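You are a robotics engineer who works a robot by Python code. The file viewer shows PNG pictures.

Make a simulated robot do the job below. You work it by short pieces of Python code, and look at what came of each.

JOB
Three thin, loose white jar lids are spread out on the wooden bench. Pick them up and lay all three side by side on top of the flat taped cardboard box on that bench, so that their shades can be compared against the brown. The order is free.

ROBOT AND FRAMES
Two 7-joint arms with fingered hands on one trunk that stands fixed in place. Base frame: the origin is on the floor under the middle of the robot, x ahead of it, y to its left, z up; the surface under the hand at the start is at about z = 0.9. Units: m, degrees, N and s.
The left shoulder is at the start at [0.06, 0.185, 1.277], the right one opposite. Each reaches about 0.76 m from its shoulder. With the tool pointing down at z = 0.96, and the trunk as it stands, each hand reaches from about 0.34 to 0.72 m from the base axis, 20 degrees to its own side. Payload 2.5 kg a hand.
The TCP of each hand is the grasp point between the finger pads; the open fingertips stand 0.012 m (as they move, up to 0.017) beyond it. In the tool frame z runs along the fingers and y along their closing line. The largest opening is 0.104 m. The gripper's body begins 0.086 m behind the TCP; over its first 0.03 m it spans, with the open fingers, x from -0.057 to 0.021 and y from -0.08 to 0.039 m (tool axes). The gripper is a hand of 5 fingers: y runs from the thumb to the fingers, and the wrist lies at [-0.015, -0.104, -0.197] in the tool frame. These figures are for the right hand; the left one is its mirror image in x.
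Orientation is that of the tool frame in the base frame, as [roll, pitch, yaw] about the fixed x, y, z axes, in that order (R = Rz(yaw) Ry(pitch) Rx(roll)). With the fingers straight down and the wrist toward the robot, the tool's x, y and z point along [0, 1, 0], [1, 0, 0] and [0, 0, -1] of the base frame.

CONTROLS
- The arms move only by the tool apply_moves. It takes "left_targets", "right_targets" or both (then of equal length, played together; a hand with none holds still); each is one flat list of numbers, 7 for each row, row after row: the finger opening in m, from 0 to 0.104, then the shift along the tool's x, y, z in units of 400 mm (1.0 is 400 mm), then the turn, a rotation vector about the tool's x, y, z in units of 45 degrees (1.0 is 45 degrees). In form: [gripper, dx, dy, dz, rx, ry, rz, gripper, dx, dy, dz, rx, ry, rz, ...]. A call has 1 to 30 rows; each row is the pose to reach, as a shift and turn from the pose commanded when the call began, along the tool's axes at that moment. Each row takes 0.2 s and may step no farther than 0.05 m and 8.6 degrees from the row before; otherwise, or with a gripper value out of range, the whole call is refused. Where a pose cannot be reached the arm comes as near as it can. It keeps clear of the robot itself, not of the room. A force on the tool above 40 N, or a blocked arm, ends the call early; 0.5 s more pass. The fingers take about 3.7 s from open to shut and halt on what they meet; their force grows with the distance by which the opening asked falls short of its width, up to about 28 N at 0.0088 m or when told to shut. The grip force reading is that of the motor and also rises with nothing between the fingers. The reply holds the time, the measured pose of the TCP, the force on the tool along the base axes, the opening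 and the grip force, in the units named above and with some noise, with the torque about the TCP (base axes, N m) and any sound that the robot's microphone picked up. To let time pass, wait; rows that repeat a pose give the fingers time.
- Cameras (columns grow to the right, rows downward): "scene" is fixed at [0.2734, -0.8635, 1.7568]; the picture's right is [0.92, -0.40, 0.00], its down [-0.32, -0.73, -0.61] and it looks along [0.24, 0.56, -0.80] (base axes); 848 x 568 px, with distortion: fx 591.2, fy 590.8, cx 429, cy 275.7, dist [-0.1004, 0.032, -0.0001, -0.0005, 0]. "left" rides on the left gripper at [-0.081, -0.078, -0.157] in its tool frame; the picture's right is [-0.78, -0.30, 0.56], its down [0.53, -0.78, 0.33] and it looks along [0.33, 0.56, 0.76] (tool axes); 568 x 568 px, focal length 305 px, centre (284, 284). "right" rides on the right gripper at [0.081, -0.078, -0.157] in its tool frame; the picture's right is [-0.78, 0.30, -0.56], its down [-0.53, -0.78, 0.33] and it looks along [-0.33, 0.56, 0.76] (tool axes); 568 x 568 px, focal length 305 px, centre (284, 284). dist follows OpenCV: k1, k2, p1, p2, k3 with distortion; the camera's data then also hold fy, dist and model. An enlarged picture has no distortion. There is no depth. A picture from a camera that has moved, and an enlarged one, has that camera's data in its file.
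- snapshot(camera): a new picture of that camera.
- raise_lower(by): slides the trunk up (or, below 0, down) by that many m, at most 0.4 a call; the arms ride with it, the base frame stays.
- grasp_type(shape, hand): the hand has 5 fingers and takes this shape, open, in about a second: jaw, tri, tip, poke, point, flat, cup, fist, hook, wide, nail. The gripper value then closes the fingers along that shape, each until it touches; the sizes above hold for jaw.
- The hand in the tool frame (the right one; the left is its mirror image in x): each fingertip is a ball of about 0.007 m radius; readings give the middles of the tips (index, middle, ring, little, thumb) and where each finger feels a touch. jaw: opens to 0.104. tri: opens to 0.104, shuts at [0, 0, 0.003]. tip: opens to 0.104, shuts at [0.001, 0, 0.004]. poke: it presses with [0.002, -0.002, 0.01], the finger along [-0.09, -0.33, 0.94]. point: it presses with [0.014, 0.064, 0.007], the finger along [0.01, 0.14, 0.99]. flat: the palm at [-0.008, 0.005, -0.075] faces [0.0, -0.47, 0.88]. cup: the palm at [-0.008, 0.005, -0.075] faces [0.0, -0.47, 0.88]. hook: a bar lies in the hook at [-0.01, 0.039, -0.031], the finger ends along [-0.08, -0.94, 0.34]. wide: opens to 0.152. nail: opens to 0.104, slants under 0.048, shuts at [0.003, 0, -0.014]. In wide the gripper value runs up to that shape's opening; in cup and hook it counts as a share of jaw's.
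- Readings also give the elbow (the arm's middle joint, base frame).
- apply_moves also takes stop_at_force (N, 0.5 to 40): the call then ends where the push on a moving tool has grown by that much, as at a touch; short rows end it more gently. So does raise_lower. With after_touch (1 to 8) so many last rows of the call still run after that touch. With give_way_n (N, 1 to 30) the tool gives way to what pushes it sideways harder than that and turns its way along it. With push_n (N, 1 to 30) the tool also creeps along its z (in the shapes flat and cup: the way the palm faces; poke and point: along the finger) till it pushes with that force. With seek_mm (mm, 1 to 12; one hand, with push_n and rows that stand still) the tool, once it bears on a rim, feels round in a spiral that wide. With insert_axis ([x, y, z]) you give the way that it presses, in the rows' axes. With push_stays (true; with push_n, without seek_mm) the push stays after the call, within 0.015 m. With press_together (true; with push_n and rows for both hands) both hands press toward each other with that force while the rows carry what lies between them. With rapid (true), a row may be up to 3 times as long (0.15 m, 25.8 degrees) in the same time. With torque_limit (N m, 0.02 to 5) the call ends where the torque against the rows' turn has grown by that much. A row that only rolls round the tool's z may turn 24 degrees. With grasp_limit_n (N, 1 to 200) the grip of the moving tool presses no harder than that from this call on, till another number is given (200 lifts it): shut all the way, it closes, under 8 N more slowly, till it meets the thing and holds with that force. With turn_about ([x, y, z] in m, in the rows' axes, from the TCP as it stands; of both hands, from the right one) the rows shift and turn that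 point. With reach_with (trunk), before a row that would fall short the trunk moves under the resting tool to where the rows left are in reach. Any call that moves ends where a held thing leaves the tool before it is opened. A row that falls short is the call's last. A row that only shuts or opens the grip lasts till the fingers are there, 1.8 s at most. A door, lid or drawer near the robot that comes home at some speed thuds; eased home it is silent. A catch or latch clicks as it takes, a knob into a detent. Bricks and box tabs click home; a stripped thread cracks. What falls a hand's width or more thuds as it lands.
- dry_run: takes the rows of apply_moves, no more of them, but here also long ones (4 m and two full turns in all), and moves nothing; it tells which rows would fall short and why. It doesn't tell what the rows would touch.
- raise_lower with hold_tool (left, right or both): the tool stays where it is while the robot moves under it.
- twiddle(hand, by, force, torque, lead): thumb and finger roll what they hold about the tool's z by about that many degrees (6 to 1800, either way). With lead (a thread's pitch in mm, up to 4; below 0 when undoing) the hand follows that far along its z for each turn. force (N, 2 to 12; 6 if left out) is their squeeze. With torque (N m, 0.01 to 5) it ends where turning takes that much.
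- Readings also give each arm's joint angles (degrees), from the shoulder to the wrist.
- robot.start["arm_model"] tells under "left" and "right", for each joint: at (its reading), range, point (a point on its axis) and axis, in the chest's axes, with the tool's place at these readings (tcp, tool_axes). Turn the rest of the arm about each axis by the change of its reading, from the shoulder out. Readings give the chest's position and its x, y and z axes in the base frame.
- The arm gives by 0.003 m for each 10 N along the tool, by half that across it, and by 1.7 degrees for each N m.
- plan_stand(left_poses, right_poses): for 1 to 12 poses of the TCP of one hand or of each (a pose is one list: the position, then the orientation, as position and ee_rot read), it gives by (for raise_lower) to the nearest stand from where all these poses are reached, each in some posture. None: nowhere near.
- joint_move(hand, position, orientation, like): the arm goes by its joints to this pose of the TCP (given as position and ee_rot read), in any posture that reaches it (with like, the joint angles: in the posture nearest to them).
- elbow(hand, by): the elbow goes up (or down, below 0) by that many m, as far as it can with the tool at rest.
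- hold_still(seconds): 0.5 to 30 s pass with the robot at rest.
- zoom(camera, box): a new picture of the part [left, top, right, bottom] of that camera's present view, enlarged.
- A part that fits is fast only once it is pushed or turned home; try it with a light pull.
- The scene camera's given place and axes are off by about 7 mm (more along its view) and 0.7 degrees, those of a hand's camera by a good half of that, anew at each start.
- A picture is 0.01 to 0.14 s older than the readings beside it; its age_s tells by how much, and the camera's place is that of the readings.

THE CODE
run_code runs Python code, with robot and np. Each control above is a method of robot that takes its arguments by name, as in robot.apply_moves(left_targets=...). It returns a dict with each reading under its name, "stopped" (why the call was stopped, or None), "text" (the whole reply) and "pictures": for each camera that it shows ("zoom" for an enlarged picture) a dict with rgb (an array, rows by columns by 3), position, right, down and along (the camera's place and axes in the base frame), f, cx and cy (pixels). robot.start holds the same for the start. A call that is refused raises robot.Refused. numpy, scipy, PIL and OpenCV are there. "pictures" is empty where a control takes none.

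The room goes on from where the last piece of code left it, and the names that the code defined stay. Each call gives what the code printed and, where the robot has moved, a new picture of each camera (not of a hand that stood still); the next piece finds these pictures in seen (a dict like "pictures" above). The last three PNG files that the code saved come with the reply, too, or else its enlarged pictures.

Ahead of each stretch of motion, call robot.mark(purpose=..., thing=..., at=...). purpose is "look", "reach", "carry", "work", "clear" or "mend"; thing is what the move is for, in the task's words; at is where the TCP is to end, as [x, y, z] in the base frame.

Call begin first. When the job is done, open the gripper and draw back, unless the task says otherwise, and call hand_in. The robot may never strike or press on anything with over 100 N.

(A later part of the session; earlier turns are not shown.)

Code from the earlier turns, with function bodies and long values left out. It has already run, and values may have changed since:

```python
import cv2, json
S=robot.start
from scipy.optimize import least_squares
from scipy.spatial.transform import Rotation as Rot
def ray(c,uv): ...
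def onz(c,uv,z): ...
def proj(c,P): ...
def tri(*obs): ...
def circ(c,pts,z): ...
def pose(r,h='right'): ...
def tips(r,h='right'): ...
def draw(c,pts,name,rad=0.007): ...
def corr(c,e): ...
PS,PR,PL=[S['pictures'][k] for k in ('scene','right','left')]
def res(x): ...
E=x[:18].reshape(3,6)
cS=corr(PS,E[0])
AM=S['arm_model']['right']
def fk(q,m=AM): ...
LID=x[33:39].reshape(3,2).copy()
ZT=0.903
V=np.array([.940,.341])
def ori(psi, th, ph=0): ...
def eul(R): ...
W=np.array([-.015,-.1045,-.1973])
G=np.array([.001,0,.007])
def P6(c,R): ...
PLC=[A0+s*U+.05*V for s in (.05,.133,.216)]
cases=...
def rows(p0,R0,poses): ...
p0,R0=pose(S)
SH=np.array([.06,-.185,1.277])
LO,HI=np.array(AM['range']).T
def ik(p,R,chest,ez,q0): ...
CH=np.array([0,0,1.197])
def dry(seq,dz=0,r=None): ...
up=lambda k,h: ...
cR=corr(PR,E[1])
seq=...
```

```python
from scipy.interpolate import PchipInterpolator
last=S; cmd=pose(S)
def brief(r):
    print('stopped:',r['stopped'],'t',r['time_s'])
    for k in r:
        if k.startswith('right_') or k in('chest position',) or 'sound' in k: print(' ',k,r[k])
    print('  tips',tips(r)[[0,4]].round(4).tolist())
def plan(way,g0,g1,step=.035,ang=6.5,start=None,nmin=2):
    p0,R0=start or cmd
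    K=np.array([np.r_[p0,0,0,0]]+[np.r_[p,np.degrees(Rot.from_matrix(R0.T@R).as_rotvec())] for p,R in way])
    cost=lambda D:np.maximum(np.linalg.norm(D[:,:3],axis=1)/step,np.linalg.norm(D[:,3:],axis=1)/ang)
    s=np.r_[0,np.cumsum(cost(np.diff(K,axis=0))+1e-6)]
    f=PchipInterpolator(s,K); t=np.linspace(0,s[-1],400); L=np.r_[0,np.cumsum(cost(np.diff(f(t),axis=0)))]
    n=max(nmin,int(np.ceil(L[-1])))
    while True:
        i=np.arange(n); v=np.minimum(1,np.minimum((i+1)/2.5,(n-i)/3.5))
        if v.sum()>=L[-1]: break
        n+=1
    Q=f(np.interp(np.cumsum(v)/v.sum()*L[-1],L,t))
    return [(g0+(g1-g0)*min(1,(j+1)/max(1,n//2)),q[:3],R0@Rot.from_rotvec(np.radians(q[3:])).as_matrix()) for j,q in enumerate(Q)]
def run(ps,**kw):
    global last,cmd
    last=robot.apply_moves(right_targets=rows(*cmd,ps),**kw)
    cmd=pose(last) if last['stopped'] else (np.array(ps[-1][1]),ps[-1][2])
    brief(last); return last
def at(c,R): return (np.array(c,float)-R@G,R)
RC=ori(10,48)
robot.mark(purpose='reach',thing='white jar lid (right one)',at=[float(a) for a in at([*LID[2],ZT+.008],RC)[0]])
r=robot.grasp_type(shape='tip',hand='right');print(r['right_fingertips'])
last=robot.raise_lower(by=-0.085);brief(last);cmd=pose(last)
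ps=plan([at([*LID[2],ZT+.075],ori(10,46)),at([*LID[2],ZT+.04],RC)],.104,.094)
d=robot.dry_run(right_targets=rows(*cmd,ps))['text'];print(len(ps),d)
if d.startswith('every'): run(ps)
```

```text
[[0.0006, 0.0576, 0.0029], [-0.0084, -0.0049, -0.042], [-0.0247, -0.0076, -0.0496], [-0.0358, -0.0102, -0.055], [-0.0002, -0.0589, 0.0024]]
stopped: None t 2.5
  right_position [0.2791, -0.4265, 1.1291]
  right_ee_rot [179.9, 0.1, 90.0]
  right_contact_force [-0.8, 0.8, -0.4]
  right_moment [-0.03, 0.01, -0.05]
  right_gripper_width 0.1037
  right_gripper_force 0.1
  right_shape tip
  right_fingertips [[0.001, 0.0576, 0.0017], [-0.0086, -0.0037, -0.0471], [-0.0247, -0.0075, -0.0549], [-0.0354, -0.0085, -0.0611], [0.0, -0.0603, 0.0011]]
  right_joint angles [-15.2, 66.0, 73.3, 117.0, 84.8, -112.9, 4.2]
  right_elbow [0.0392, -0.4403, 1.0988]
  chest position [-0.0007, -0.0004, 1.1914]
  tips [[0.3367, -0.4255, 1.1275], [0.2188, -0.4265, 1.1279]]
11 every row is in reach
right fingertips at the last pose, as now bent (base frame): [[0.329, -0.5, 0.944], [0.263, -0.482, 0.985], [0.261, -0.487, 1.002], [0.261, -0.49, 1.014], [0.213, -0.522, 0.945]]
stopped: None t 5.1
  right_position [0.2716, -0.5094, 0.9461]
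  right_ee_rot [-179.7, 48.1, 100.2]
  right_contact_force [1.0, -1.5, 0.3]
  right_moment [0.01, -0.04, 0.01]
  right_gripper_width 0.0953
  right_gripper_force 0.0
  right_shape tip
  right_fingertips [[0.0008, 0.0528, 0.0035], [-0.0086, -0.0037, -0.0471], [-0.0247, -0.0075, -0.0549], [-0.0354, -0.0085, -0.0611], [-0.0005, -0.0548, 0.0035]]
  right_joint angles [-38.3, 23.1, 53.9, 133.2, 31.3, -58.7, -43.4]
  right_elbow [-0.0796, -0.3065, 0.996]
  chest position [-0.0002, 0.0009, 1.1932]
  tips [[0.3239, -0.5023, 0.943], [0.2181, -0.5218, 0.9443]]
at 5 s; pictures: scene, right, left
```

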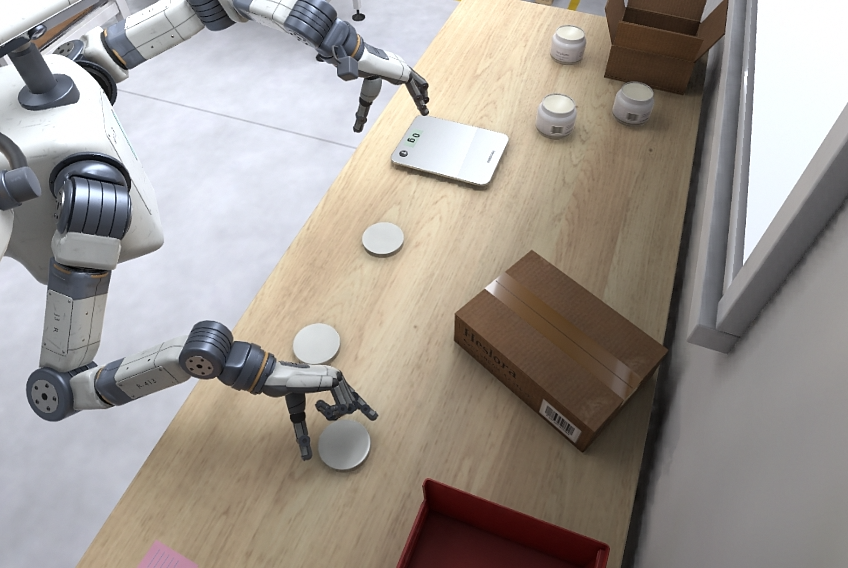

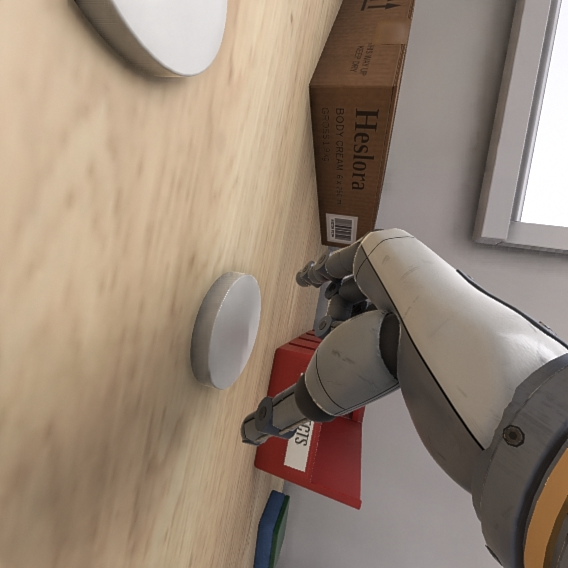

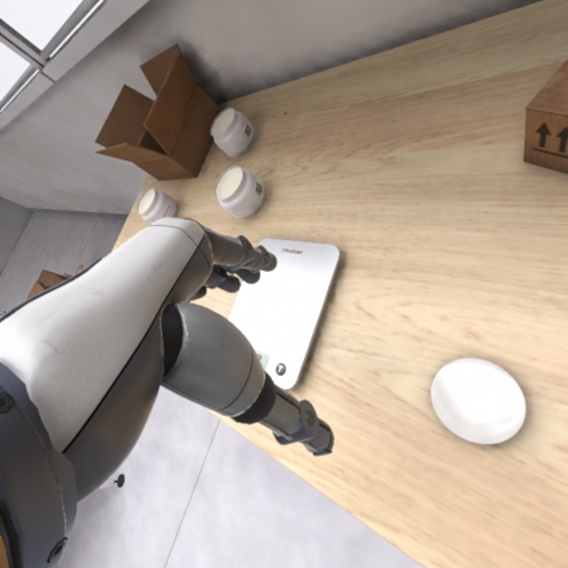

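```python
def ring(c,z,r=.039,n=120):
    a=np.linspace(0,2*np.pi,n,endpoint=False);return np.c_[c[0]+r*np.cos(a),c[1]+r*np.sin(a),np.full(n,z)]
def over(cam,box,dots,name,r=None):
    z=robot.zoom(camera=cam,box=box)['pictures']['zoom'];c=corr(z,E[{'scene':0,'right':1,'left':2}[cam]])
    im=np.ascontiguousarray(c['rgb']).copy()
    for D in dots:
        for uv in proj(c,D): cv2.circle(im,tuple(int(round(a)) for a in uv),1,(0,0,255),-1)
    c2=dict(c);c2['rgb']=im;draw(c2,tips(r or last)[[0,4]],name);return c
a=over('right',[165,250,375,460],[ring(LID[2],.915),ring(LID[2],.903)],'a.png')
b=over('scene',[280,390,400,480],[ring(LID[2],.915)],'b.png')
BOXC=np.array([[.5003,-.4129],[.6741,-.3496],[.766,-.6051],[.5929,-.6683]])
def edge(z): return np.concatenate([np.linspace([*BOXC[i],z],[*BOXC[(i+1)%4],z],25) for i in range(4)])
c=over('right',[170,0,430,260],[edge(.986),edge(.903),ring(LID[1],.915)],'c.png')
```

```text
at 5 s; pictures: a.png, b.png, c.png
```

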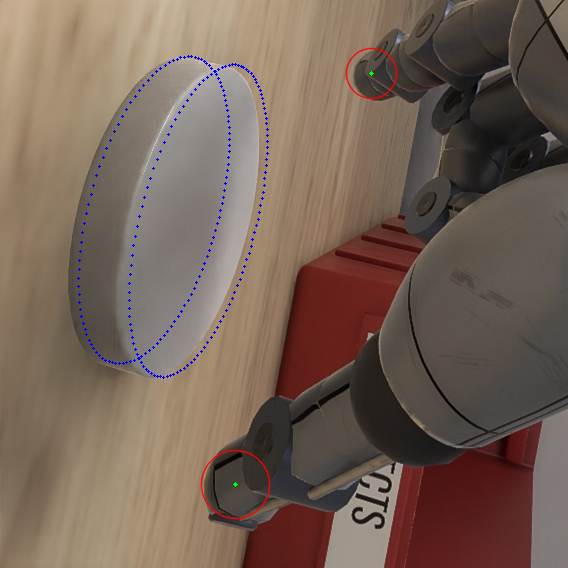

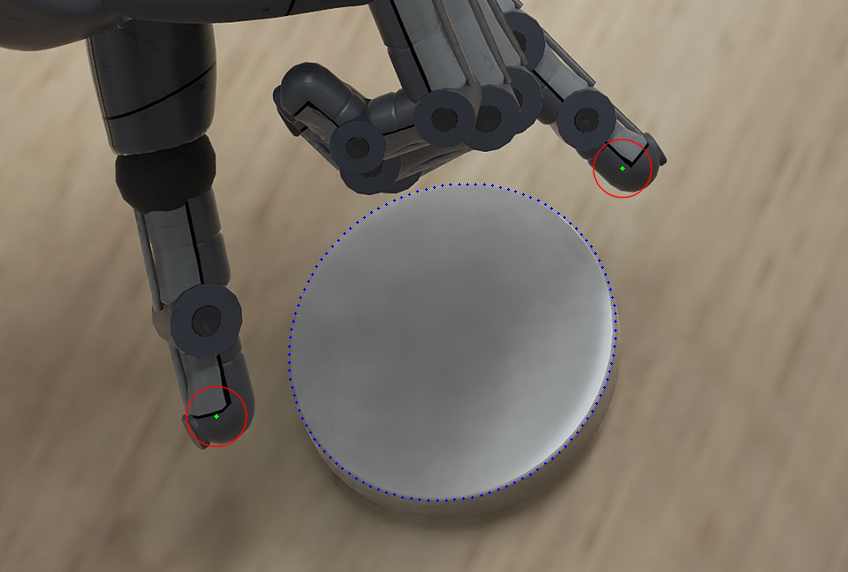

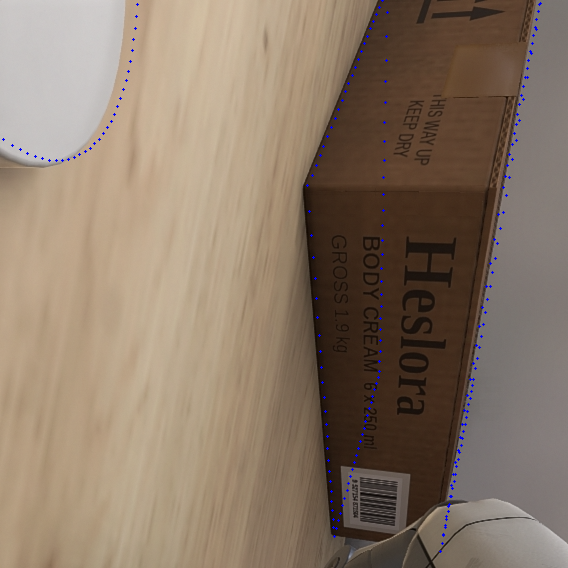

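```python
ZT=.9005;ZB=.9835;G=np.array([0,-.0008,.0045])
LID[2]=[.2738,-.513]
ps=plan([at([*LID[2],ZT+.0078],RC)],.094,.094,step=.01)
run(ps,stop_at_force=4)
a=over('right',[205,240,415,460],[ring(LID[2],ZT+.012),ring(LID[2],ZT)],'a.png')
b=over('scene',[280,390,400,480],[ring(LID[2],ZT+.012)],'b.png')
```

```text
stopped: None t 7.2
  right_position [0.2718, -0.5094, 0.9095]
  right_ee_rot [-179.7, 48.1, 100.2]
  right_contact_force [0.1, -0.2, 0.0]
  right_moment [0.02, 0.02, -0.02]
  right_gripper_width 0.0953
  right_gripper_force 0.1
  right_shape tip
  right_fingertips [[0.0008, 0.0528, 0.0035], [-0.0086, -0.0037, -0.0471], [-0.0247, -0.0075, -0.0549], [-0.0354, -0.0085, -0.0611], [-0.0005, -0.0548, 0.0035]]
  right_joint angles [-38.3, 19.2, 49.1, 128.8, 27.7, -51.4, -45.7]
  right_elbow [-0.0836, -0.2881, 0.9907]
  chest position [-0.0002, 0.0009, 1.1932]
  tips [[0.3241, -0.5023, 0.9064], [0.2183, -0.5218, 0.9077]]
at 7 s; pictures: scene, right, a.png, b.png
```

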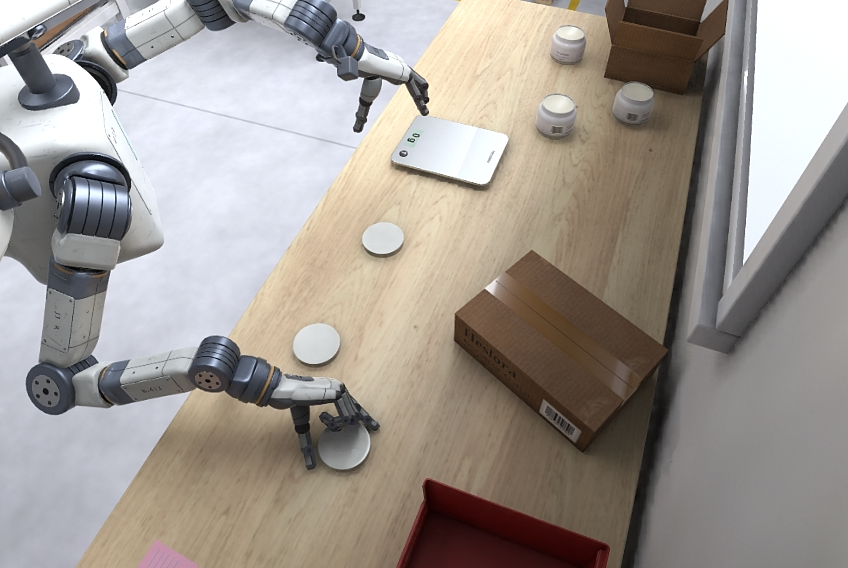

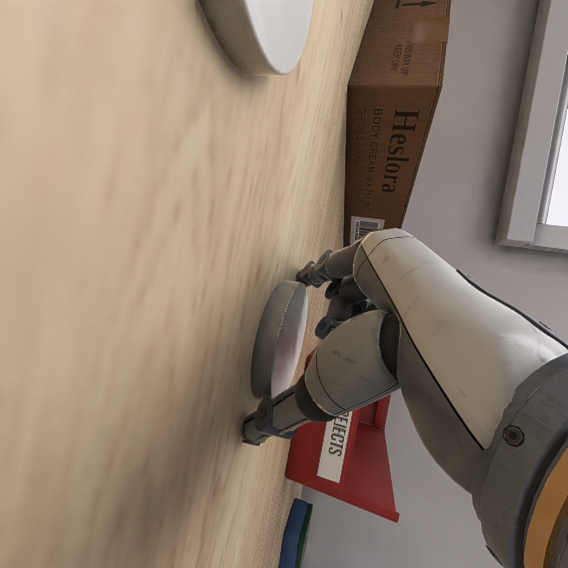

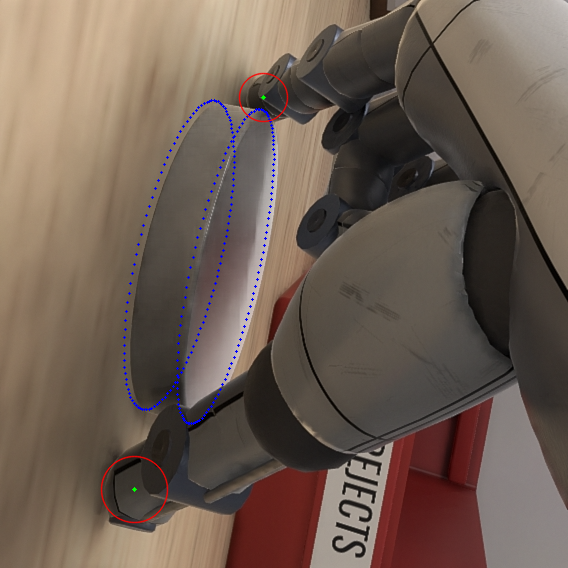

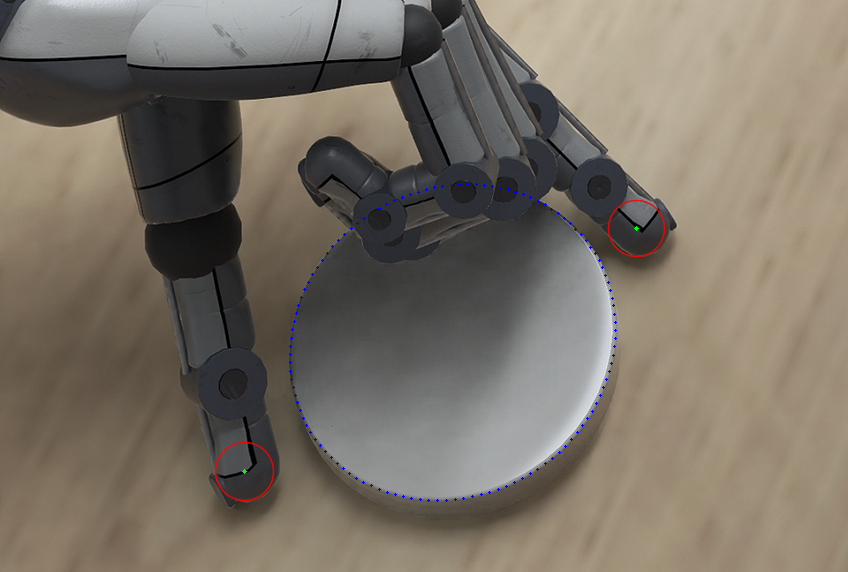

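```python
p=cmd[0]+[.0015,0,.0007]
r=run([(.088,p,RC),(.066,p,RC)],grasp_limit_n=8)
print(r['text'])
a=over('right',[205,240,415,460],[ring(LID[2],ZT+.012),ring(LID[2],ZT)],'a.png')
b=over('scene',[280,390,400,480],[ring(LID[2],ZT+.012)],'b.png')
```

```text
stopped: None t 8.2
  right_position [0.2742, -0.5113, 0.9105]
  right_ee_rot [-179.8, 48.1, 100.2]
  right_contact_force [0.1, 0.0, 1.4]
  right_moment [0.04, -0.01, -0.02]
  right_gripper_width 0.0933
  right_gripper_force 8.2
  right_shape tip
  right_fingertips [[0.0, 0.045, 0.0065], [-0.0089, -0.0047, -0.0529], [-0.0251, -0.0077, -0.0611], [-0.036, -0.0072, -0.0674], [0.0005, -0.0455, 0.0052]]
  right_touch [[0.0039, 0.037, -0.0068], None, None, None, [-0.0004, -0.0406, 0.0017]]
  right_joint angles [-38.0, 19.5, 49.0, 128.7, 27.6, -51.6, -45.5]
  right_elbow [-0.0834, -0.2894, 0.9897]
  chest position [-0.0002, 0.001, 1.1932]
  tips [[0.3193, -0.5082, 0.9061], [0.23, -0.5227, 0.9068]]
time_s: 8.2
left_position: [0.5296, -0.0945, 1.1269]
left_ee_rot: [180.0, 0.0, 89.9]
left_contact_force: [0.0, -0.6, 0.0]
left_moment: [-0.02, 0.01, 0.02]
left_gripper_width: 0.104
left_gripper_force: 0.1
left_shape: jaw
left_fingertips: [[-0.007, 0.0576, 0.0038], [0.011, 0.059, 0.0046], [0.0279, 0.0604, 0.0], [0.0423, 0.0577, -0.0188], [0.0002, -0.0588, 0.0028]]
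left_joint angles: [107.3, -2.6, -85.9, 65.0, -109.9, 86.1, -112.4]
left_elbow: [0.3176, 0.1529, 1.2747]
right_position: [0.2742, -0.5113, 0.9105]
right_ee_rot: [-179.8, 48.1, 100.2]
right_contact_force: [0.1, 0.0, 1.4]
right_moment: [0.04, -0.01, -0.02]
right_gripper_width: 0.0933
right_gripper_force: 8.2
right_shape: tip
right_fingertips: [[0.0, 0.045, 0.0065], [-0.0089, -0.0047, -0.0529], [-0.0251, -0.0077, -0.0611], [-0.036, -0.0072, -0.0674], [0.0005, -0.0455, 0.0052]]
right_touch: [[0.0039, 0.037, -0.0068], -, -, -, [-0.0004, -0.0406, 0.0017]]
right_joint angles: [-38.0, 19.5, 49.0, 128.7, 27.6, -51.6, -45.5]
right_elbow: [-0.0834, -0.2894, 0.9897]
right joints allow a turn about the tool's z of: [30.0, -190.0]
trunk travel left (down, up): [-0.587, 0.353]
chest position: [-0.0002, 0.001, 1.1932]
chest axes: [[1.0, 0.0, 0.0], [0.0, 1.0, -0.0001], [0.0, 0.0001, 1.0]]
at 8 s; pictures: scene, a.png, b.png
```

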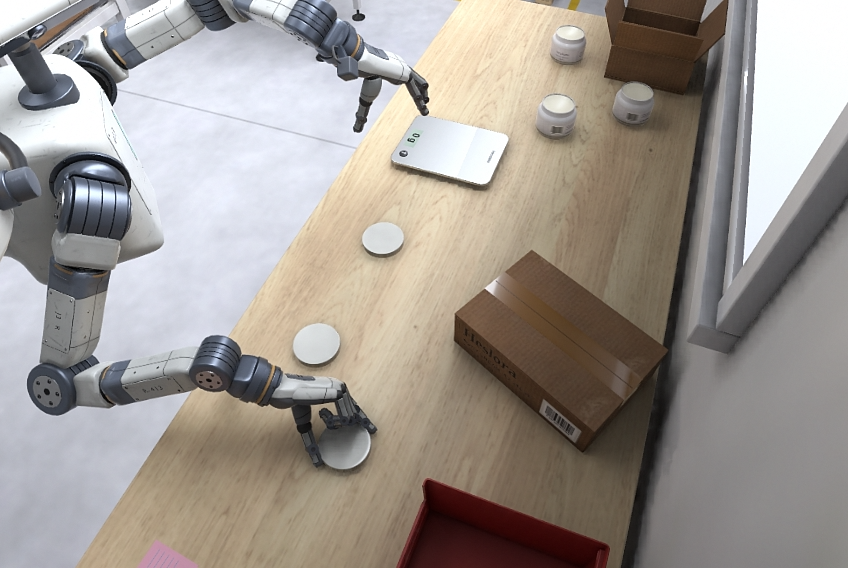

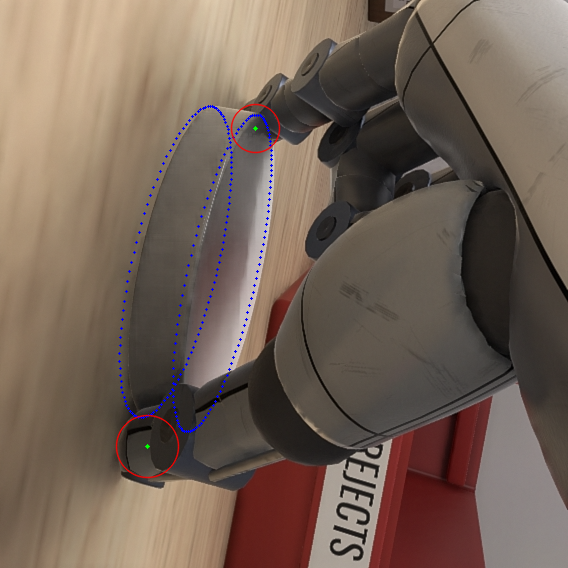

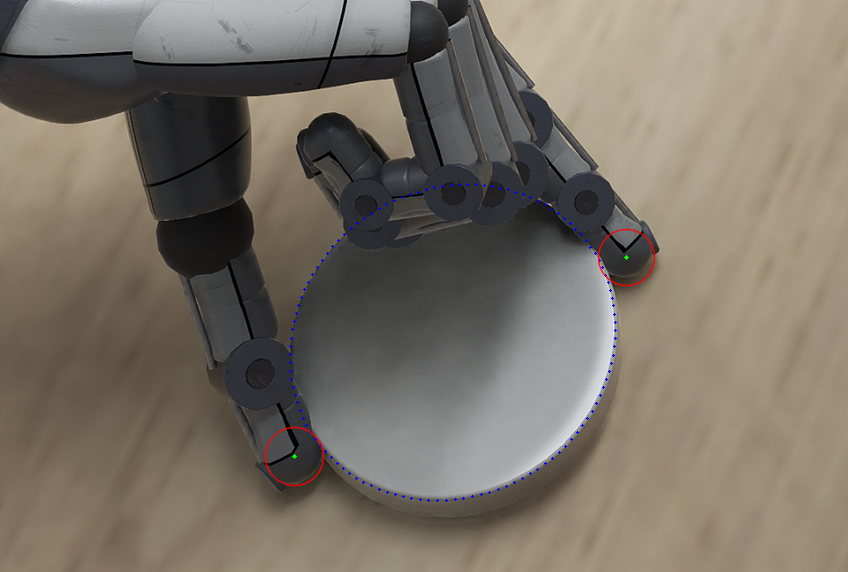

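```python
pg,Rg=pose(last)
GL=Rg.T@(np.array([LID[2][0]+.0003,LID[2][1],ZT])-pg)   # lid's bottom centre in the tool frame
def held(r=None):
    p,R=pose(r or last)
    return [p+((ring((0,0),z)@Rg)+GL)@R.T for z in (0,.012)]
R3=ori(17,48)
def lidat(c,R): return (np.array(c,float)-R@GL,R)
robot.mark(purpose='carry',thing='white jar lid (right one)',at=[float(a) for a in lidat([*PLC[2],ZB],R3)[0]])
ps=plan([lidat([*LID[2],ZT+.015],RC),lidat([.29,-.516,ZT+.04],RC)],.066,.066,step=.02)
run(ps)
a=over('right',[205,240,415,460],held(),'a.png')
b=over('scene',[285,390,405,480],held()[1:],'b.png')
```

```text
stopped: None t 9.6
  right_position [0.2886, -0.5149, 0.9484]
  right_ee_rot [-179.8, 48.1, 100.1]
  right_contact_force [0.6, -0.5, 0.2]
  right_moment [-0.02, 0.0, -0.02]
  right_gripper_width 0.0933
  right_gripper_force 8.9
  right_shape tip
  right_fingertips [[0.0, 0.045, 0.0065], [-0.009, -0.0021, -0.058], [-0.0248, -0.0036, -0.0659], [-0.0374, -0.0053, -0.0695], [0.0005, -0.0455, 0.0052]]
  right_touch [[0.0039, 0.0368, -0.0074], None, None, None, [-0.0012, -0.0406, 0.0021]]
  right_joint angles [-35.5, 26.4, 52.0, 130.9, 30.0, -60.2, -41.7]
  right_elbow [-0.0658, -0.321, 0.9958]
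  chest position [-0.0002, 0.0009, 1.1932]
  tips [[0.3337, -0.5119, 0.944], [0.2444, -0.5262, 0.9447]]
at 10 s; pictures: scene, right, a.png, b.png
```

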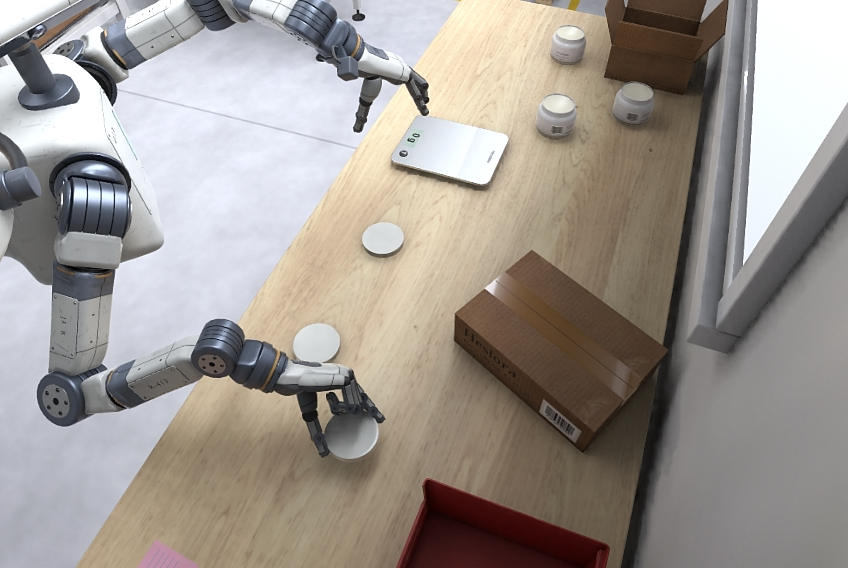

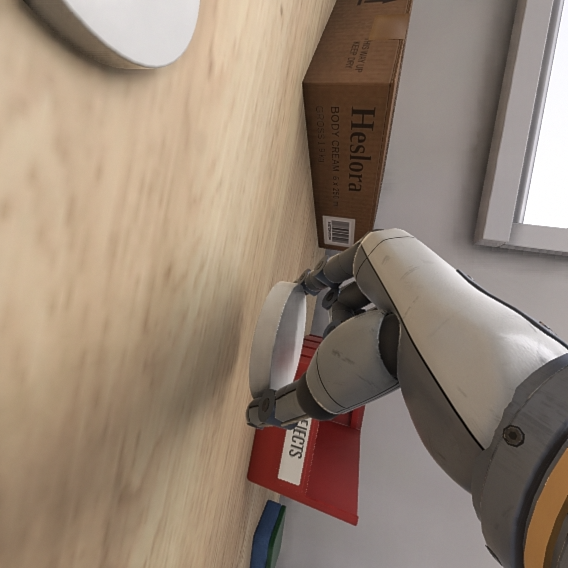

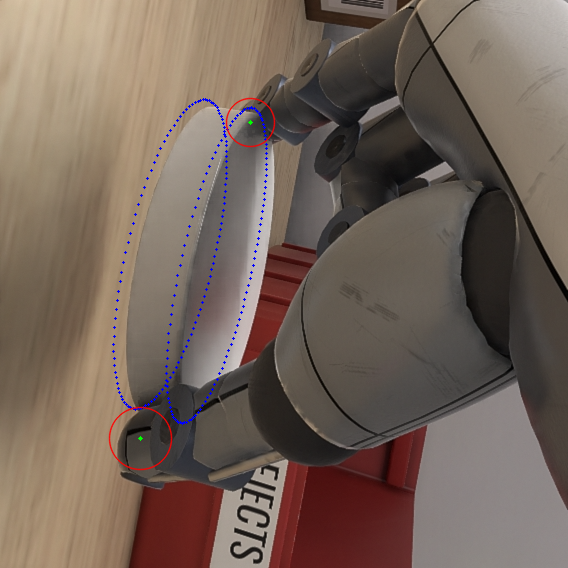

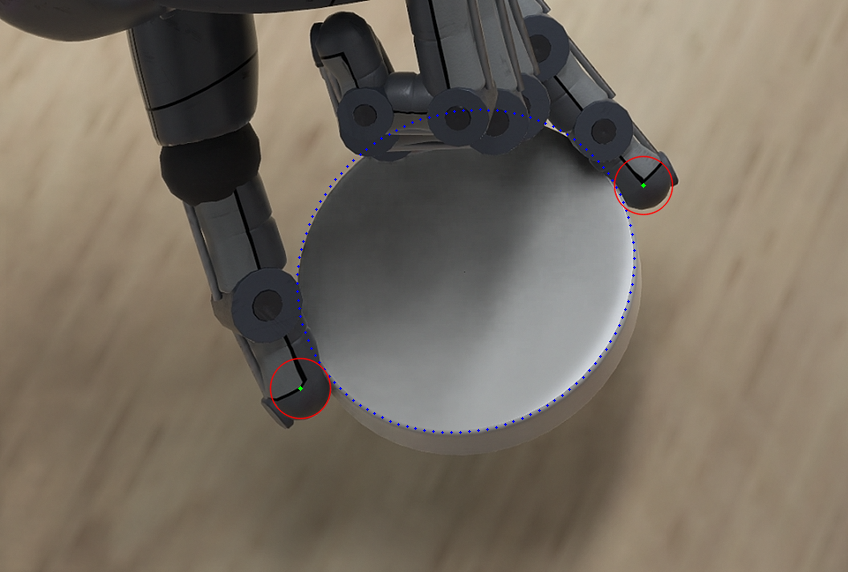

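```python
ps=plan([lidat([.42,-.545,ZB+.038],ori(13,48)),lidat([.56,-.583,ZB+.038],ori(16,48)),lidat([*PLC[2],ZB+.016],R3)],.066,.066,step=.03)
d=robot.dry_run(right_targets=rows(*cmd,ps+[(.066,*lidat([*PLC[2],ZB-.004],R3))]))['text'];print(len(ps),d)
if d.startswith('every'):
    run(ps)
    a=over('right',[165,200,415,460],held()+[edge(ZB)],'a.png')
    b=over('scene',[490,310,680,460],held()[1:]+[edge(ZB)],'b.png')
```

```text
15 every row is in reach
right fingertips at the last pose, as now bent (base frame): [[0.664, -0.589, 0.983], [0.607, -0.563, 1.032], [0.607, -0.568, 1.05], [0.607, -0.573, 1.061], [0.577, -0.615, 0.984]]
stopped: None t 13.2
  right_position [0.6204, -0.5981, 1.0052]
  right_ee_rot [-179.8, 48.1, 106.9]
  right_contact_force [-0.1, 0.6, -0.3]
  right_moment [-0.03, 0.01, 0.01]
  right_gripper_width 0.0932
  right_gripper_force 8.6
  right_shape tip
  right_fingertips [[0.0001, 0.0424, 0.0063], [-0.009, -0.0021, -0.058], [-0.0255, -0.0042, -0.0652], [-0.0374, -0.0053, -0.0695], [-0.0002, -0.0478, 0.0043]]
  right_touch [[0.0015, 0.0363, -0.0015], None, None, None, [-0.0001, -0.0423, 0.0011]]
  right_joint angles [69.7, 41.3, -18.8, 24.8, 34.3, -38.4, -65.0]
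  right_elbow [0.2616, -0.3573, 1.138]
  chest position [-0.0002, 0.0009, 1.1932]
  tips [[0.6623, -0.5903, 1.0008], [0.5756, -0.6151, 1.0026]]
at 13 s; pictures: scene, right, a.png, b.png
```

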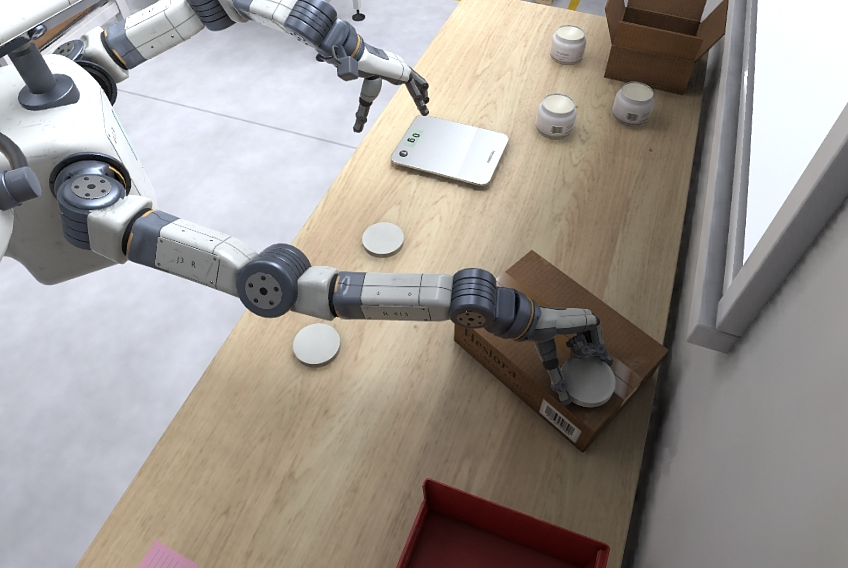

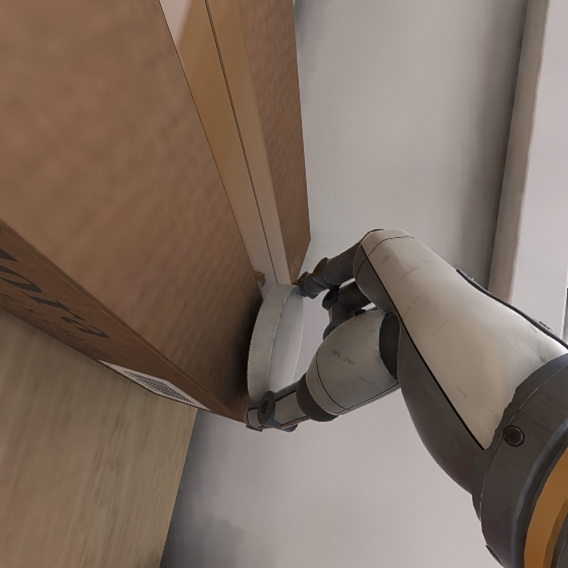

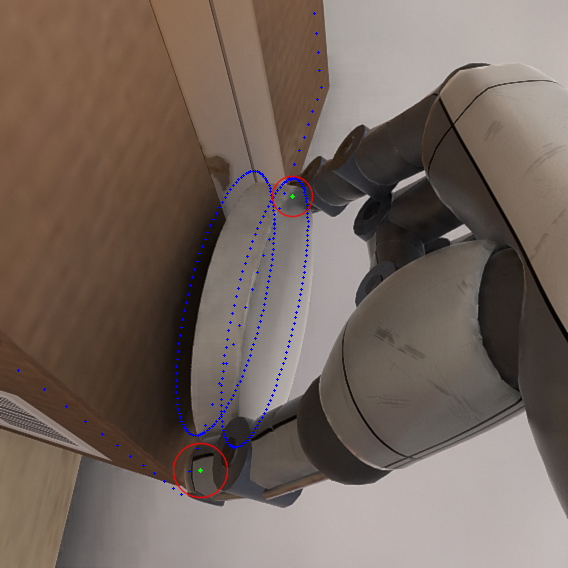

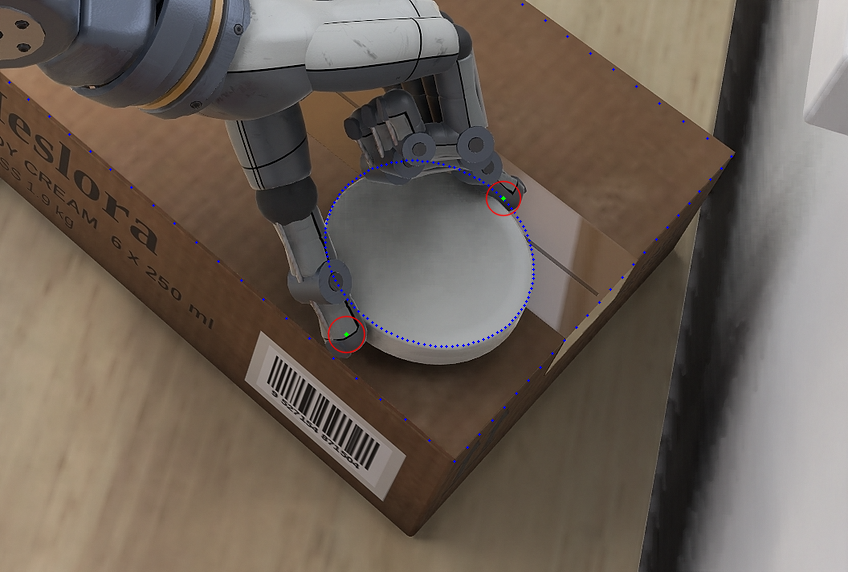

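```python
c=PLC[2]+.002*V
ps=[(.066,*lidat([*c,ZB+h],R3)) for h in (.012,.008,.005,.003,.0015,0,-.0015,-.003,-.0045)]
run(ps,stop_at_force=2.5)
a=over('right',[165,200,415,460],held()+[edge(ZB)],'a.png')
b=over('scene',[490,310,680,460],held()[1:]+[edge(ZB)],'b.png')
```

```text
stopped: stopped in row 6 (right hand): the force on the tool changed by as much as was asked; the commanded pose now lies on the row's line, as far along as the tool got t 14.8
  right_position [0.6228, -0.5969, 0.995]
  right_ee_rot [179.9, 48.0, 106.8]
  right_contact_force [-0.5, 0.5, 1.3]
  right_moment [0.04, -0.04, 0.02]
  right_gripper_width 0.0935
  right_gripper_force 7.9
  right_shape tip
  right_fingertips [[-0.0008, 0.0439, 0.0058], [-0.009, -0.0021, -0.058], [-0.0255, -0.0042, -0.0652], [-0.0374, -0.0053, -0.0695], [-0.0002, -0.0478, 0.0043]]
  right_touch [[0.0054, 0.0356, -0.0056], None, None, None, [-0.0009, -0.0412, 0.001]]
  right_joint angles [70.8, 40.0, -18.6, 20.5, 35.0, -35.5, -67.4]
  right_elbow [0.2636, -0.3535, 1.1424]
  chest position [-0.0003, 0.001, 1.1932]
  tips [[0.6662, -0.5888, 0.9918], [0.578, -0.614, 0.9922]]
at 15 s; pictures: scene, right, a.png, b.png
```

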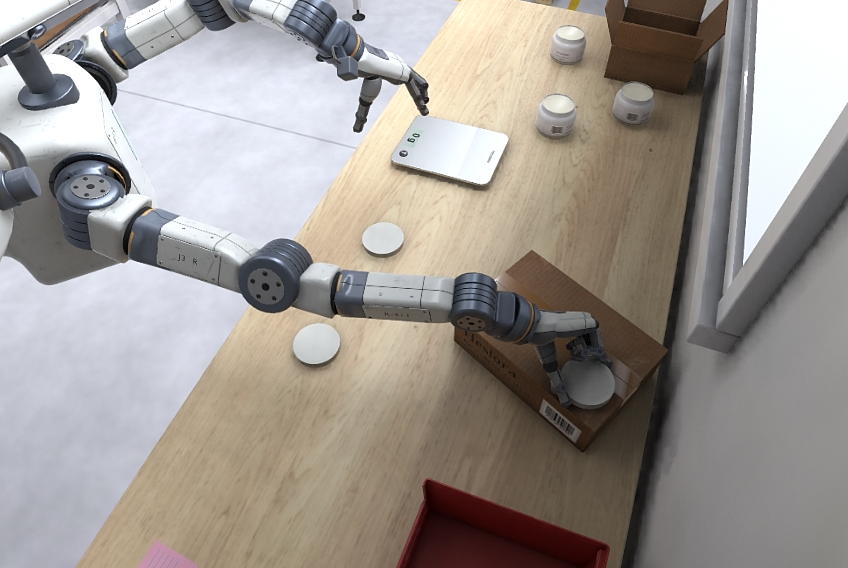

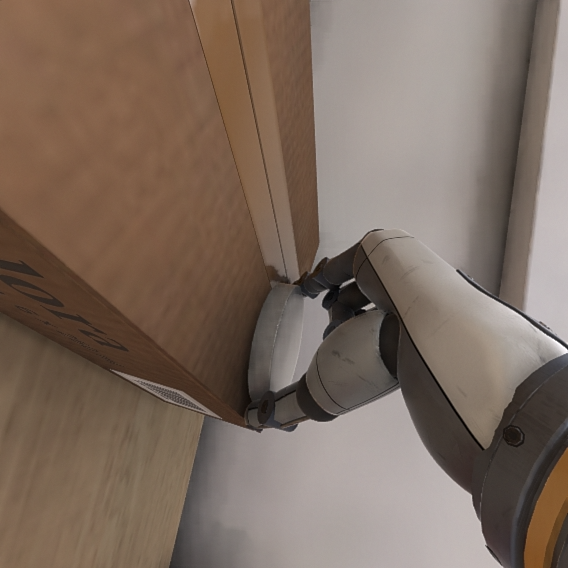

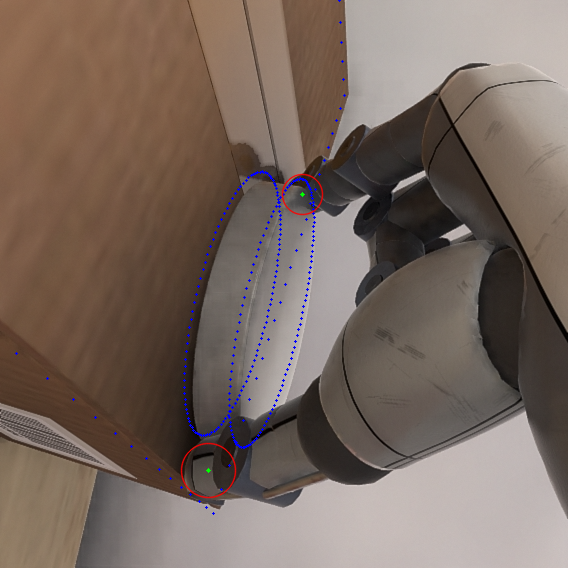

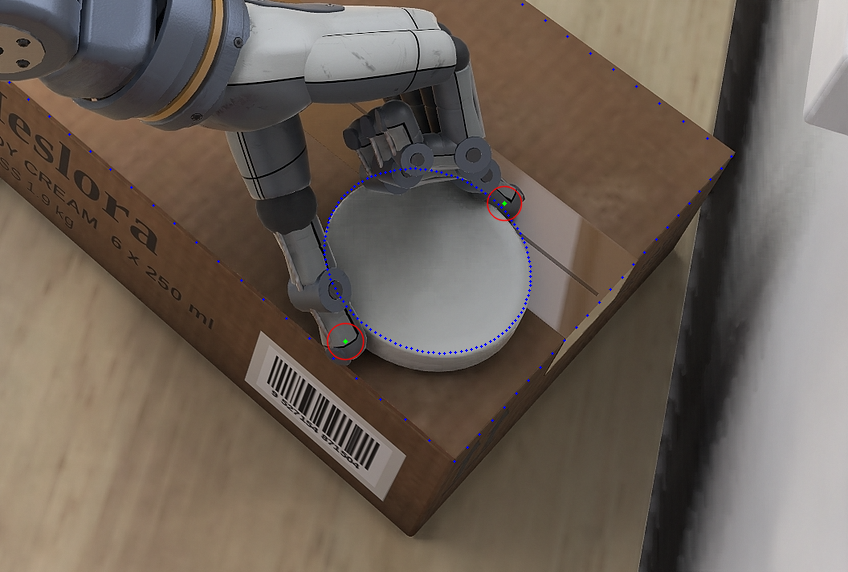

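```python
p,R=cmd
robot.mark(purpose='clear',thing='white jar lid (right one)',at=[float(a) for a in p+[-.002,.003,.035]])
r=run([(.098,p,R)])
ft=np.array(r['right_fingertips'])
if ft[0,1]-ft[4,1]>.103:
    LID[0]=[.4713,-.1605];LID[1]=[.288,-.330]
    RA=ori(32,22)
    run(plan([(p+[-.002,.003,.03],R)],.098,.098,step=.025))
    robot.mark(purpose='reach',thing='white jar lid (left one)',at=[float(a) for a in at([*LID[0],ZT+.008],RA)[0]])
    ps=plan([at([.575,-.48,1.035],ori(20,38)),at([.505,-.29,1.015],ori(28,26)),at([*LID[0],ZT+.04],RA)],.098,.098)
    d=robot.dry_run(right_targets=rows(*cmd,ps))['text'];print(len(ps),d)
    if d.startswith('every'):
        run(ps)
        a=over('right',[165,250,375,460],[ring(LID[0],ZT+.012),ring(LID[0],ZT)],'a.png')
        b=over('scene',[320,185,440,275],[ring(LID[0],ZT+.012)],'b.png')
        c=over('scene',[490,310,680,460],[ring(PLC[2],ZB+.013),edge(ZB+.001)],'c.png')
```

```text
stopped: None t 15.7
  right_position [0.6224, -0.5962, 0.9944]
  right_ee_rot [-179.9, 48.0, 106.9]
  right_contact_force [0.7, 0.7, 0.5]
  right_mean force [0.4, 0.06, 1.06]
  right_moment [-0.03, 0.01, 0.0]
  right_gripper_width 0.0953
  right_gripper_force 0.1
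  right_shape tip
  right_fingertips [[0.0007, 0.0441, 0.0057], [-0.009, -0.0021, -0.058], [-0.0255, -0.0042, -0.0652], [-0.0374, -0.0053, -0.0695], [-0.0007, -0.0499, 0.004]]
  right_joint angles [69.9, 40.4, -18.5, 22.1, 34.9, -36.1, -66.5]
  right_elbow [0.2638, -0.3562, 1.1383]
  chest position [-0.0002, 0.0009, 1.1932]
  tips [[0.6657, -0.587, 0.99], [0.5756, -0.6139, 0.9923]]
at 16 s; pictures: scene
```

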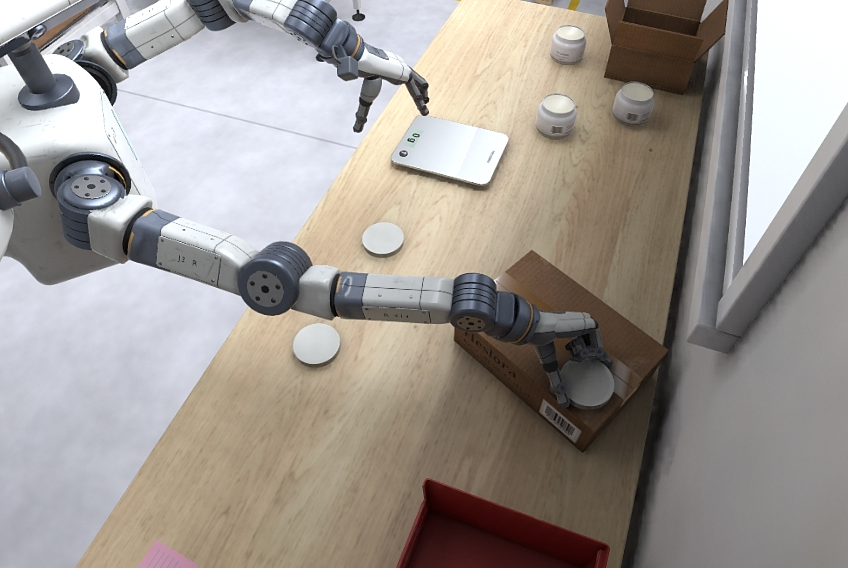

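```python
r=run([(.104,p,R)])
b=over('scene',[520,335,640,425],[],'b.png')
```

```text
stopped: None t 17.1
  right_position [0.6226, -0.5962, 0.9946]
  right_ee_rot [-179.9, 48.0, 106.9]
  right_contact_force [0.3, 0.1, 0.2]
  right_mean force [0.07, 0.1, 0.12]
  right_moment [0.0, -0.01, 0.0]
  right_gripper_width 0.1039
  right_gripper_force 0.0
  right_shape tip
  right_fingertips [[-0.0003, 0.0573, 0.002], [-0.0091, -0.0047, -0.0468], [-0.0245, -0.0071, -0.0544], [-0.0359, -0.009, -0.0617], [0.0, -0.0583, 0.0014]]
  right_joint angles [69.9, 40.4, -18.5, 22.0, 34.9, -36.1, -66.5]
  right_elbow [0.2614, -0.3525, 1.1383]
  chest position [-0.0002, 0.0009, 1.1932]
  tips [[0.6779, -0.5812, 0.9934], [0.5671, -0.6141, 0.9937]]
at 17 s; pictures: scene, right, b.png
```

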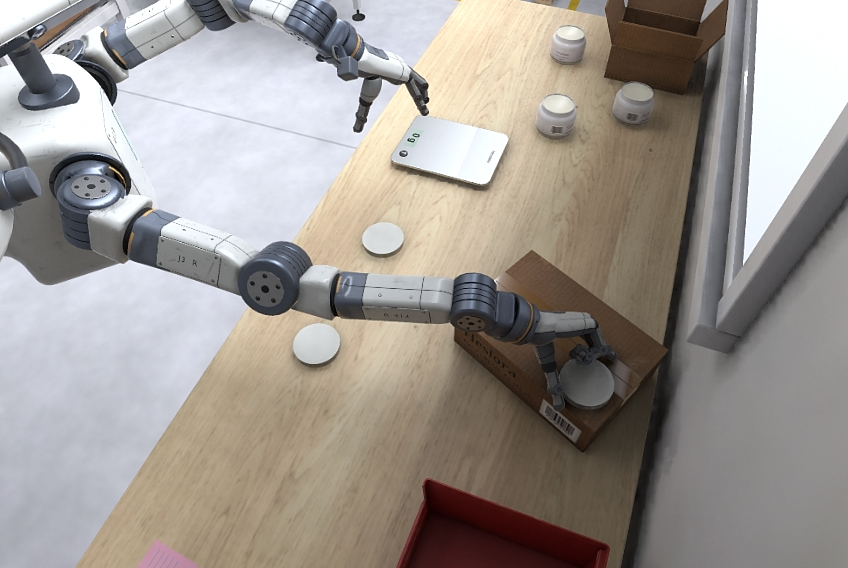

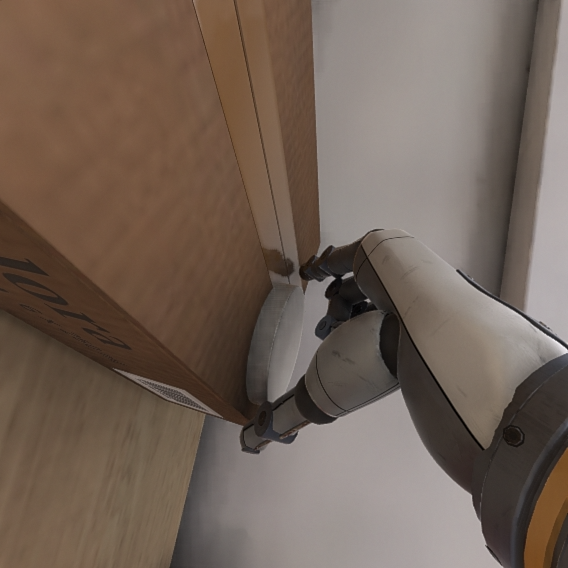

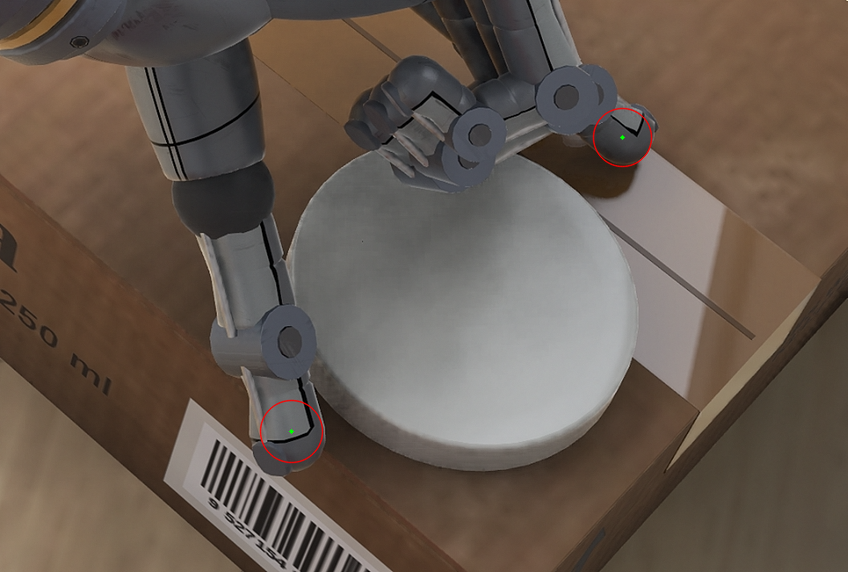

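```python
LID[0]=[.4713,-.1605];LID[1]=[.288,-.330];ZB=.9845
RA=ori(32,22)
robot.mark(purpose='reach',thing='white jar lid (left one)',at=[float(a) for a in at([*LID[0],ZT+.008],RA)[0]])
ps=plan([(p+[-.005,.014,.03],R),at([.575,-.48,1.04],ori(20,38)),at([.505,-.29,1.015],ori(28,26)),at([*LID[0],ZT+.04],RA)],.104,.104)
d=robot.dry_run(right_targets=rows(*cmd,ps))['text'];print(len(ps),d)
if d.startswith('every'):
    run(ps)
    a=over('right',[165,250,375,460],[ring(LID[0],ZT+.012),ring(LID[0],ZT)],'a.png')
    b=over('scene',[320,185,440,275],[ring(LID[0],ZT+.012)],'b.png')
    c=over('scene',[490,310,680,460],[ring(PLC[2],ZB+.012),edge(ZB)],'c.png')
```

```text
17 every row is in reach
right fingertips at the last pose, as now bent (base frame): [[0.519, -0.129, 0.944], [0.461, -0.153, 0.993], [0.465, -0.165, 1.007], [0.467, -0.172, 1.017], [0.42, -0.191, 0.944]]
stopped: None t 21.0
  right_position [0.4688, -0.1588, 0.9462]
  right_ee_rot [-179.9, 21.9, 121.8]
  right_contact_force [-0.4, 0.2, 1.0]
  right_moment [0.0, 0.0, 0.05]
  right_gripper_width 0.1039
  right_gripper_force 0.1
  right_shape tip
  right_fingertips [[-0.0003, 0.0573, 0.002], [-0.0091, -0.0047, -0.0468], [-0.0245, -0.0071, -0.0544], [-0.0359, -0.009, -0.0617], [0.0, -0.0583, 0.0014]]
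  right_joint angles [30.0, 32.3, -29.0, 121.0, 23.8, -90.8, 1.1]
  right_elbow [0.1928, -0.3216, 0.9993]
  chest position [-0.0002, 0.0008, 1.1932]
  tips [[0.5181, -0.1295, 0.9444], [0.4195, -0.1899, 0.945]]
at 21 s; pictures: scene, right, a.png, b.png, c.png
```

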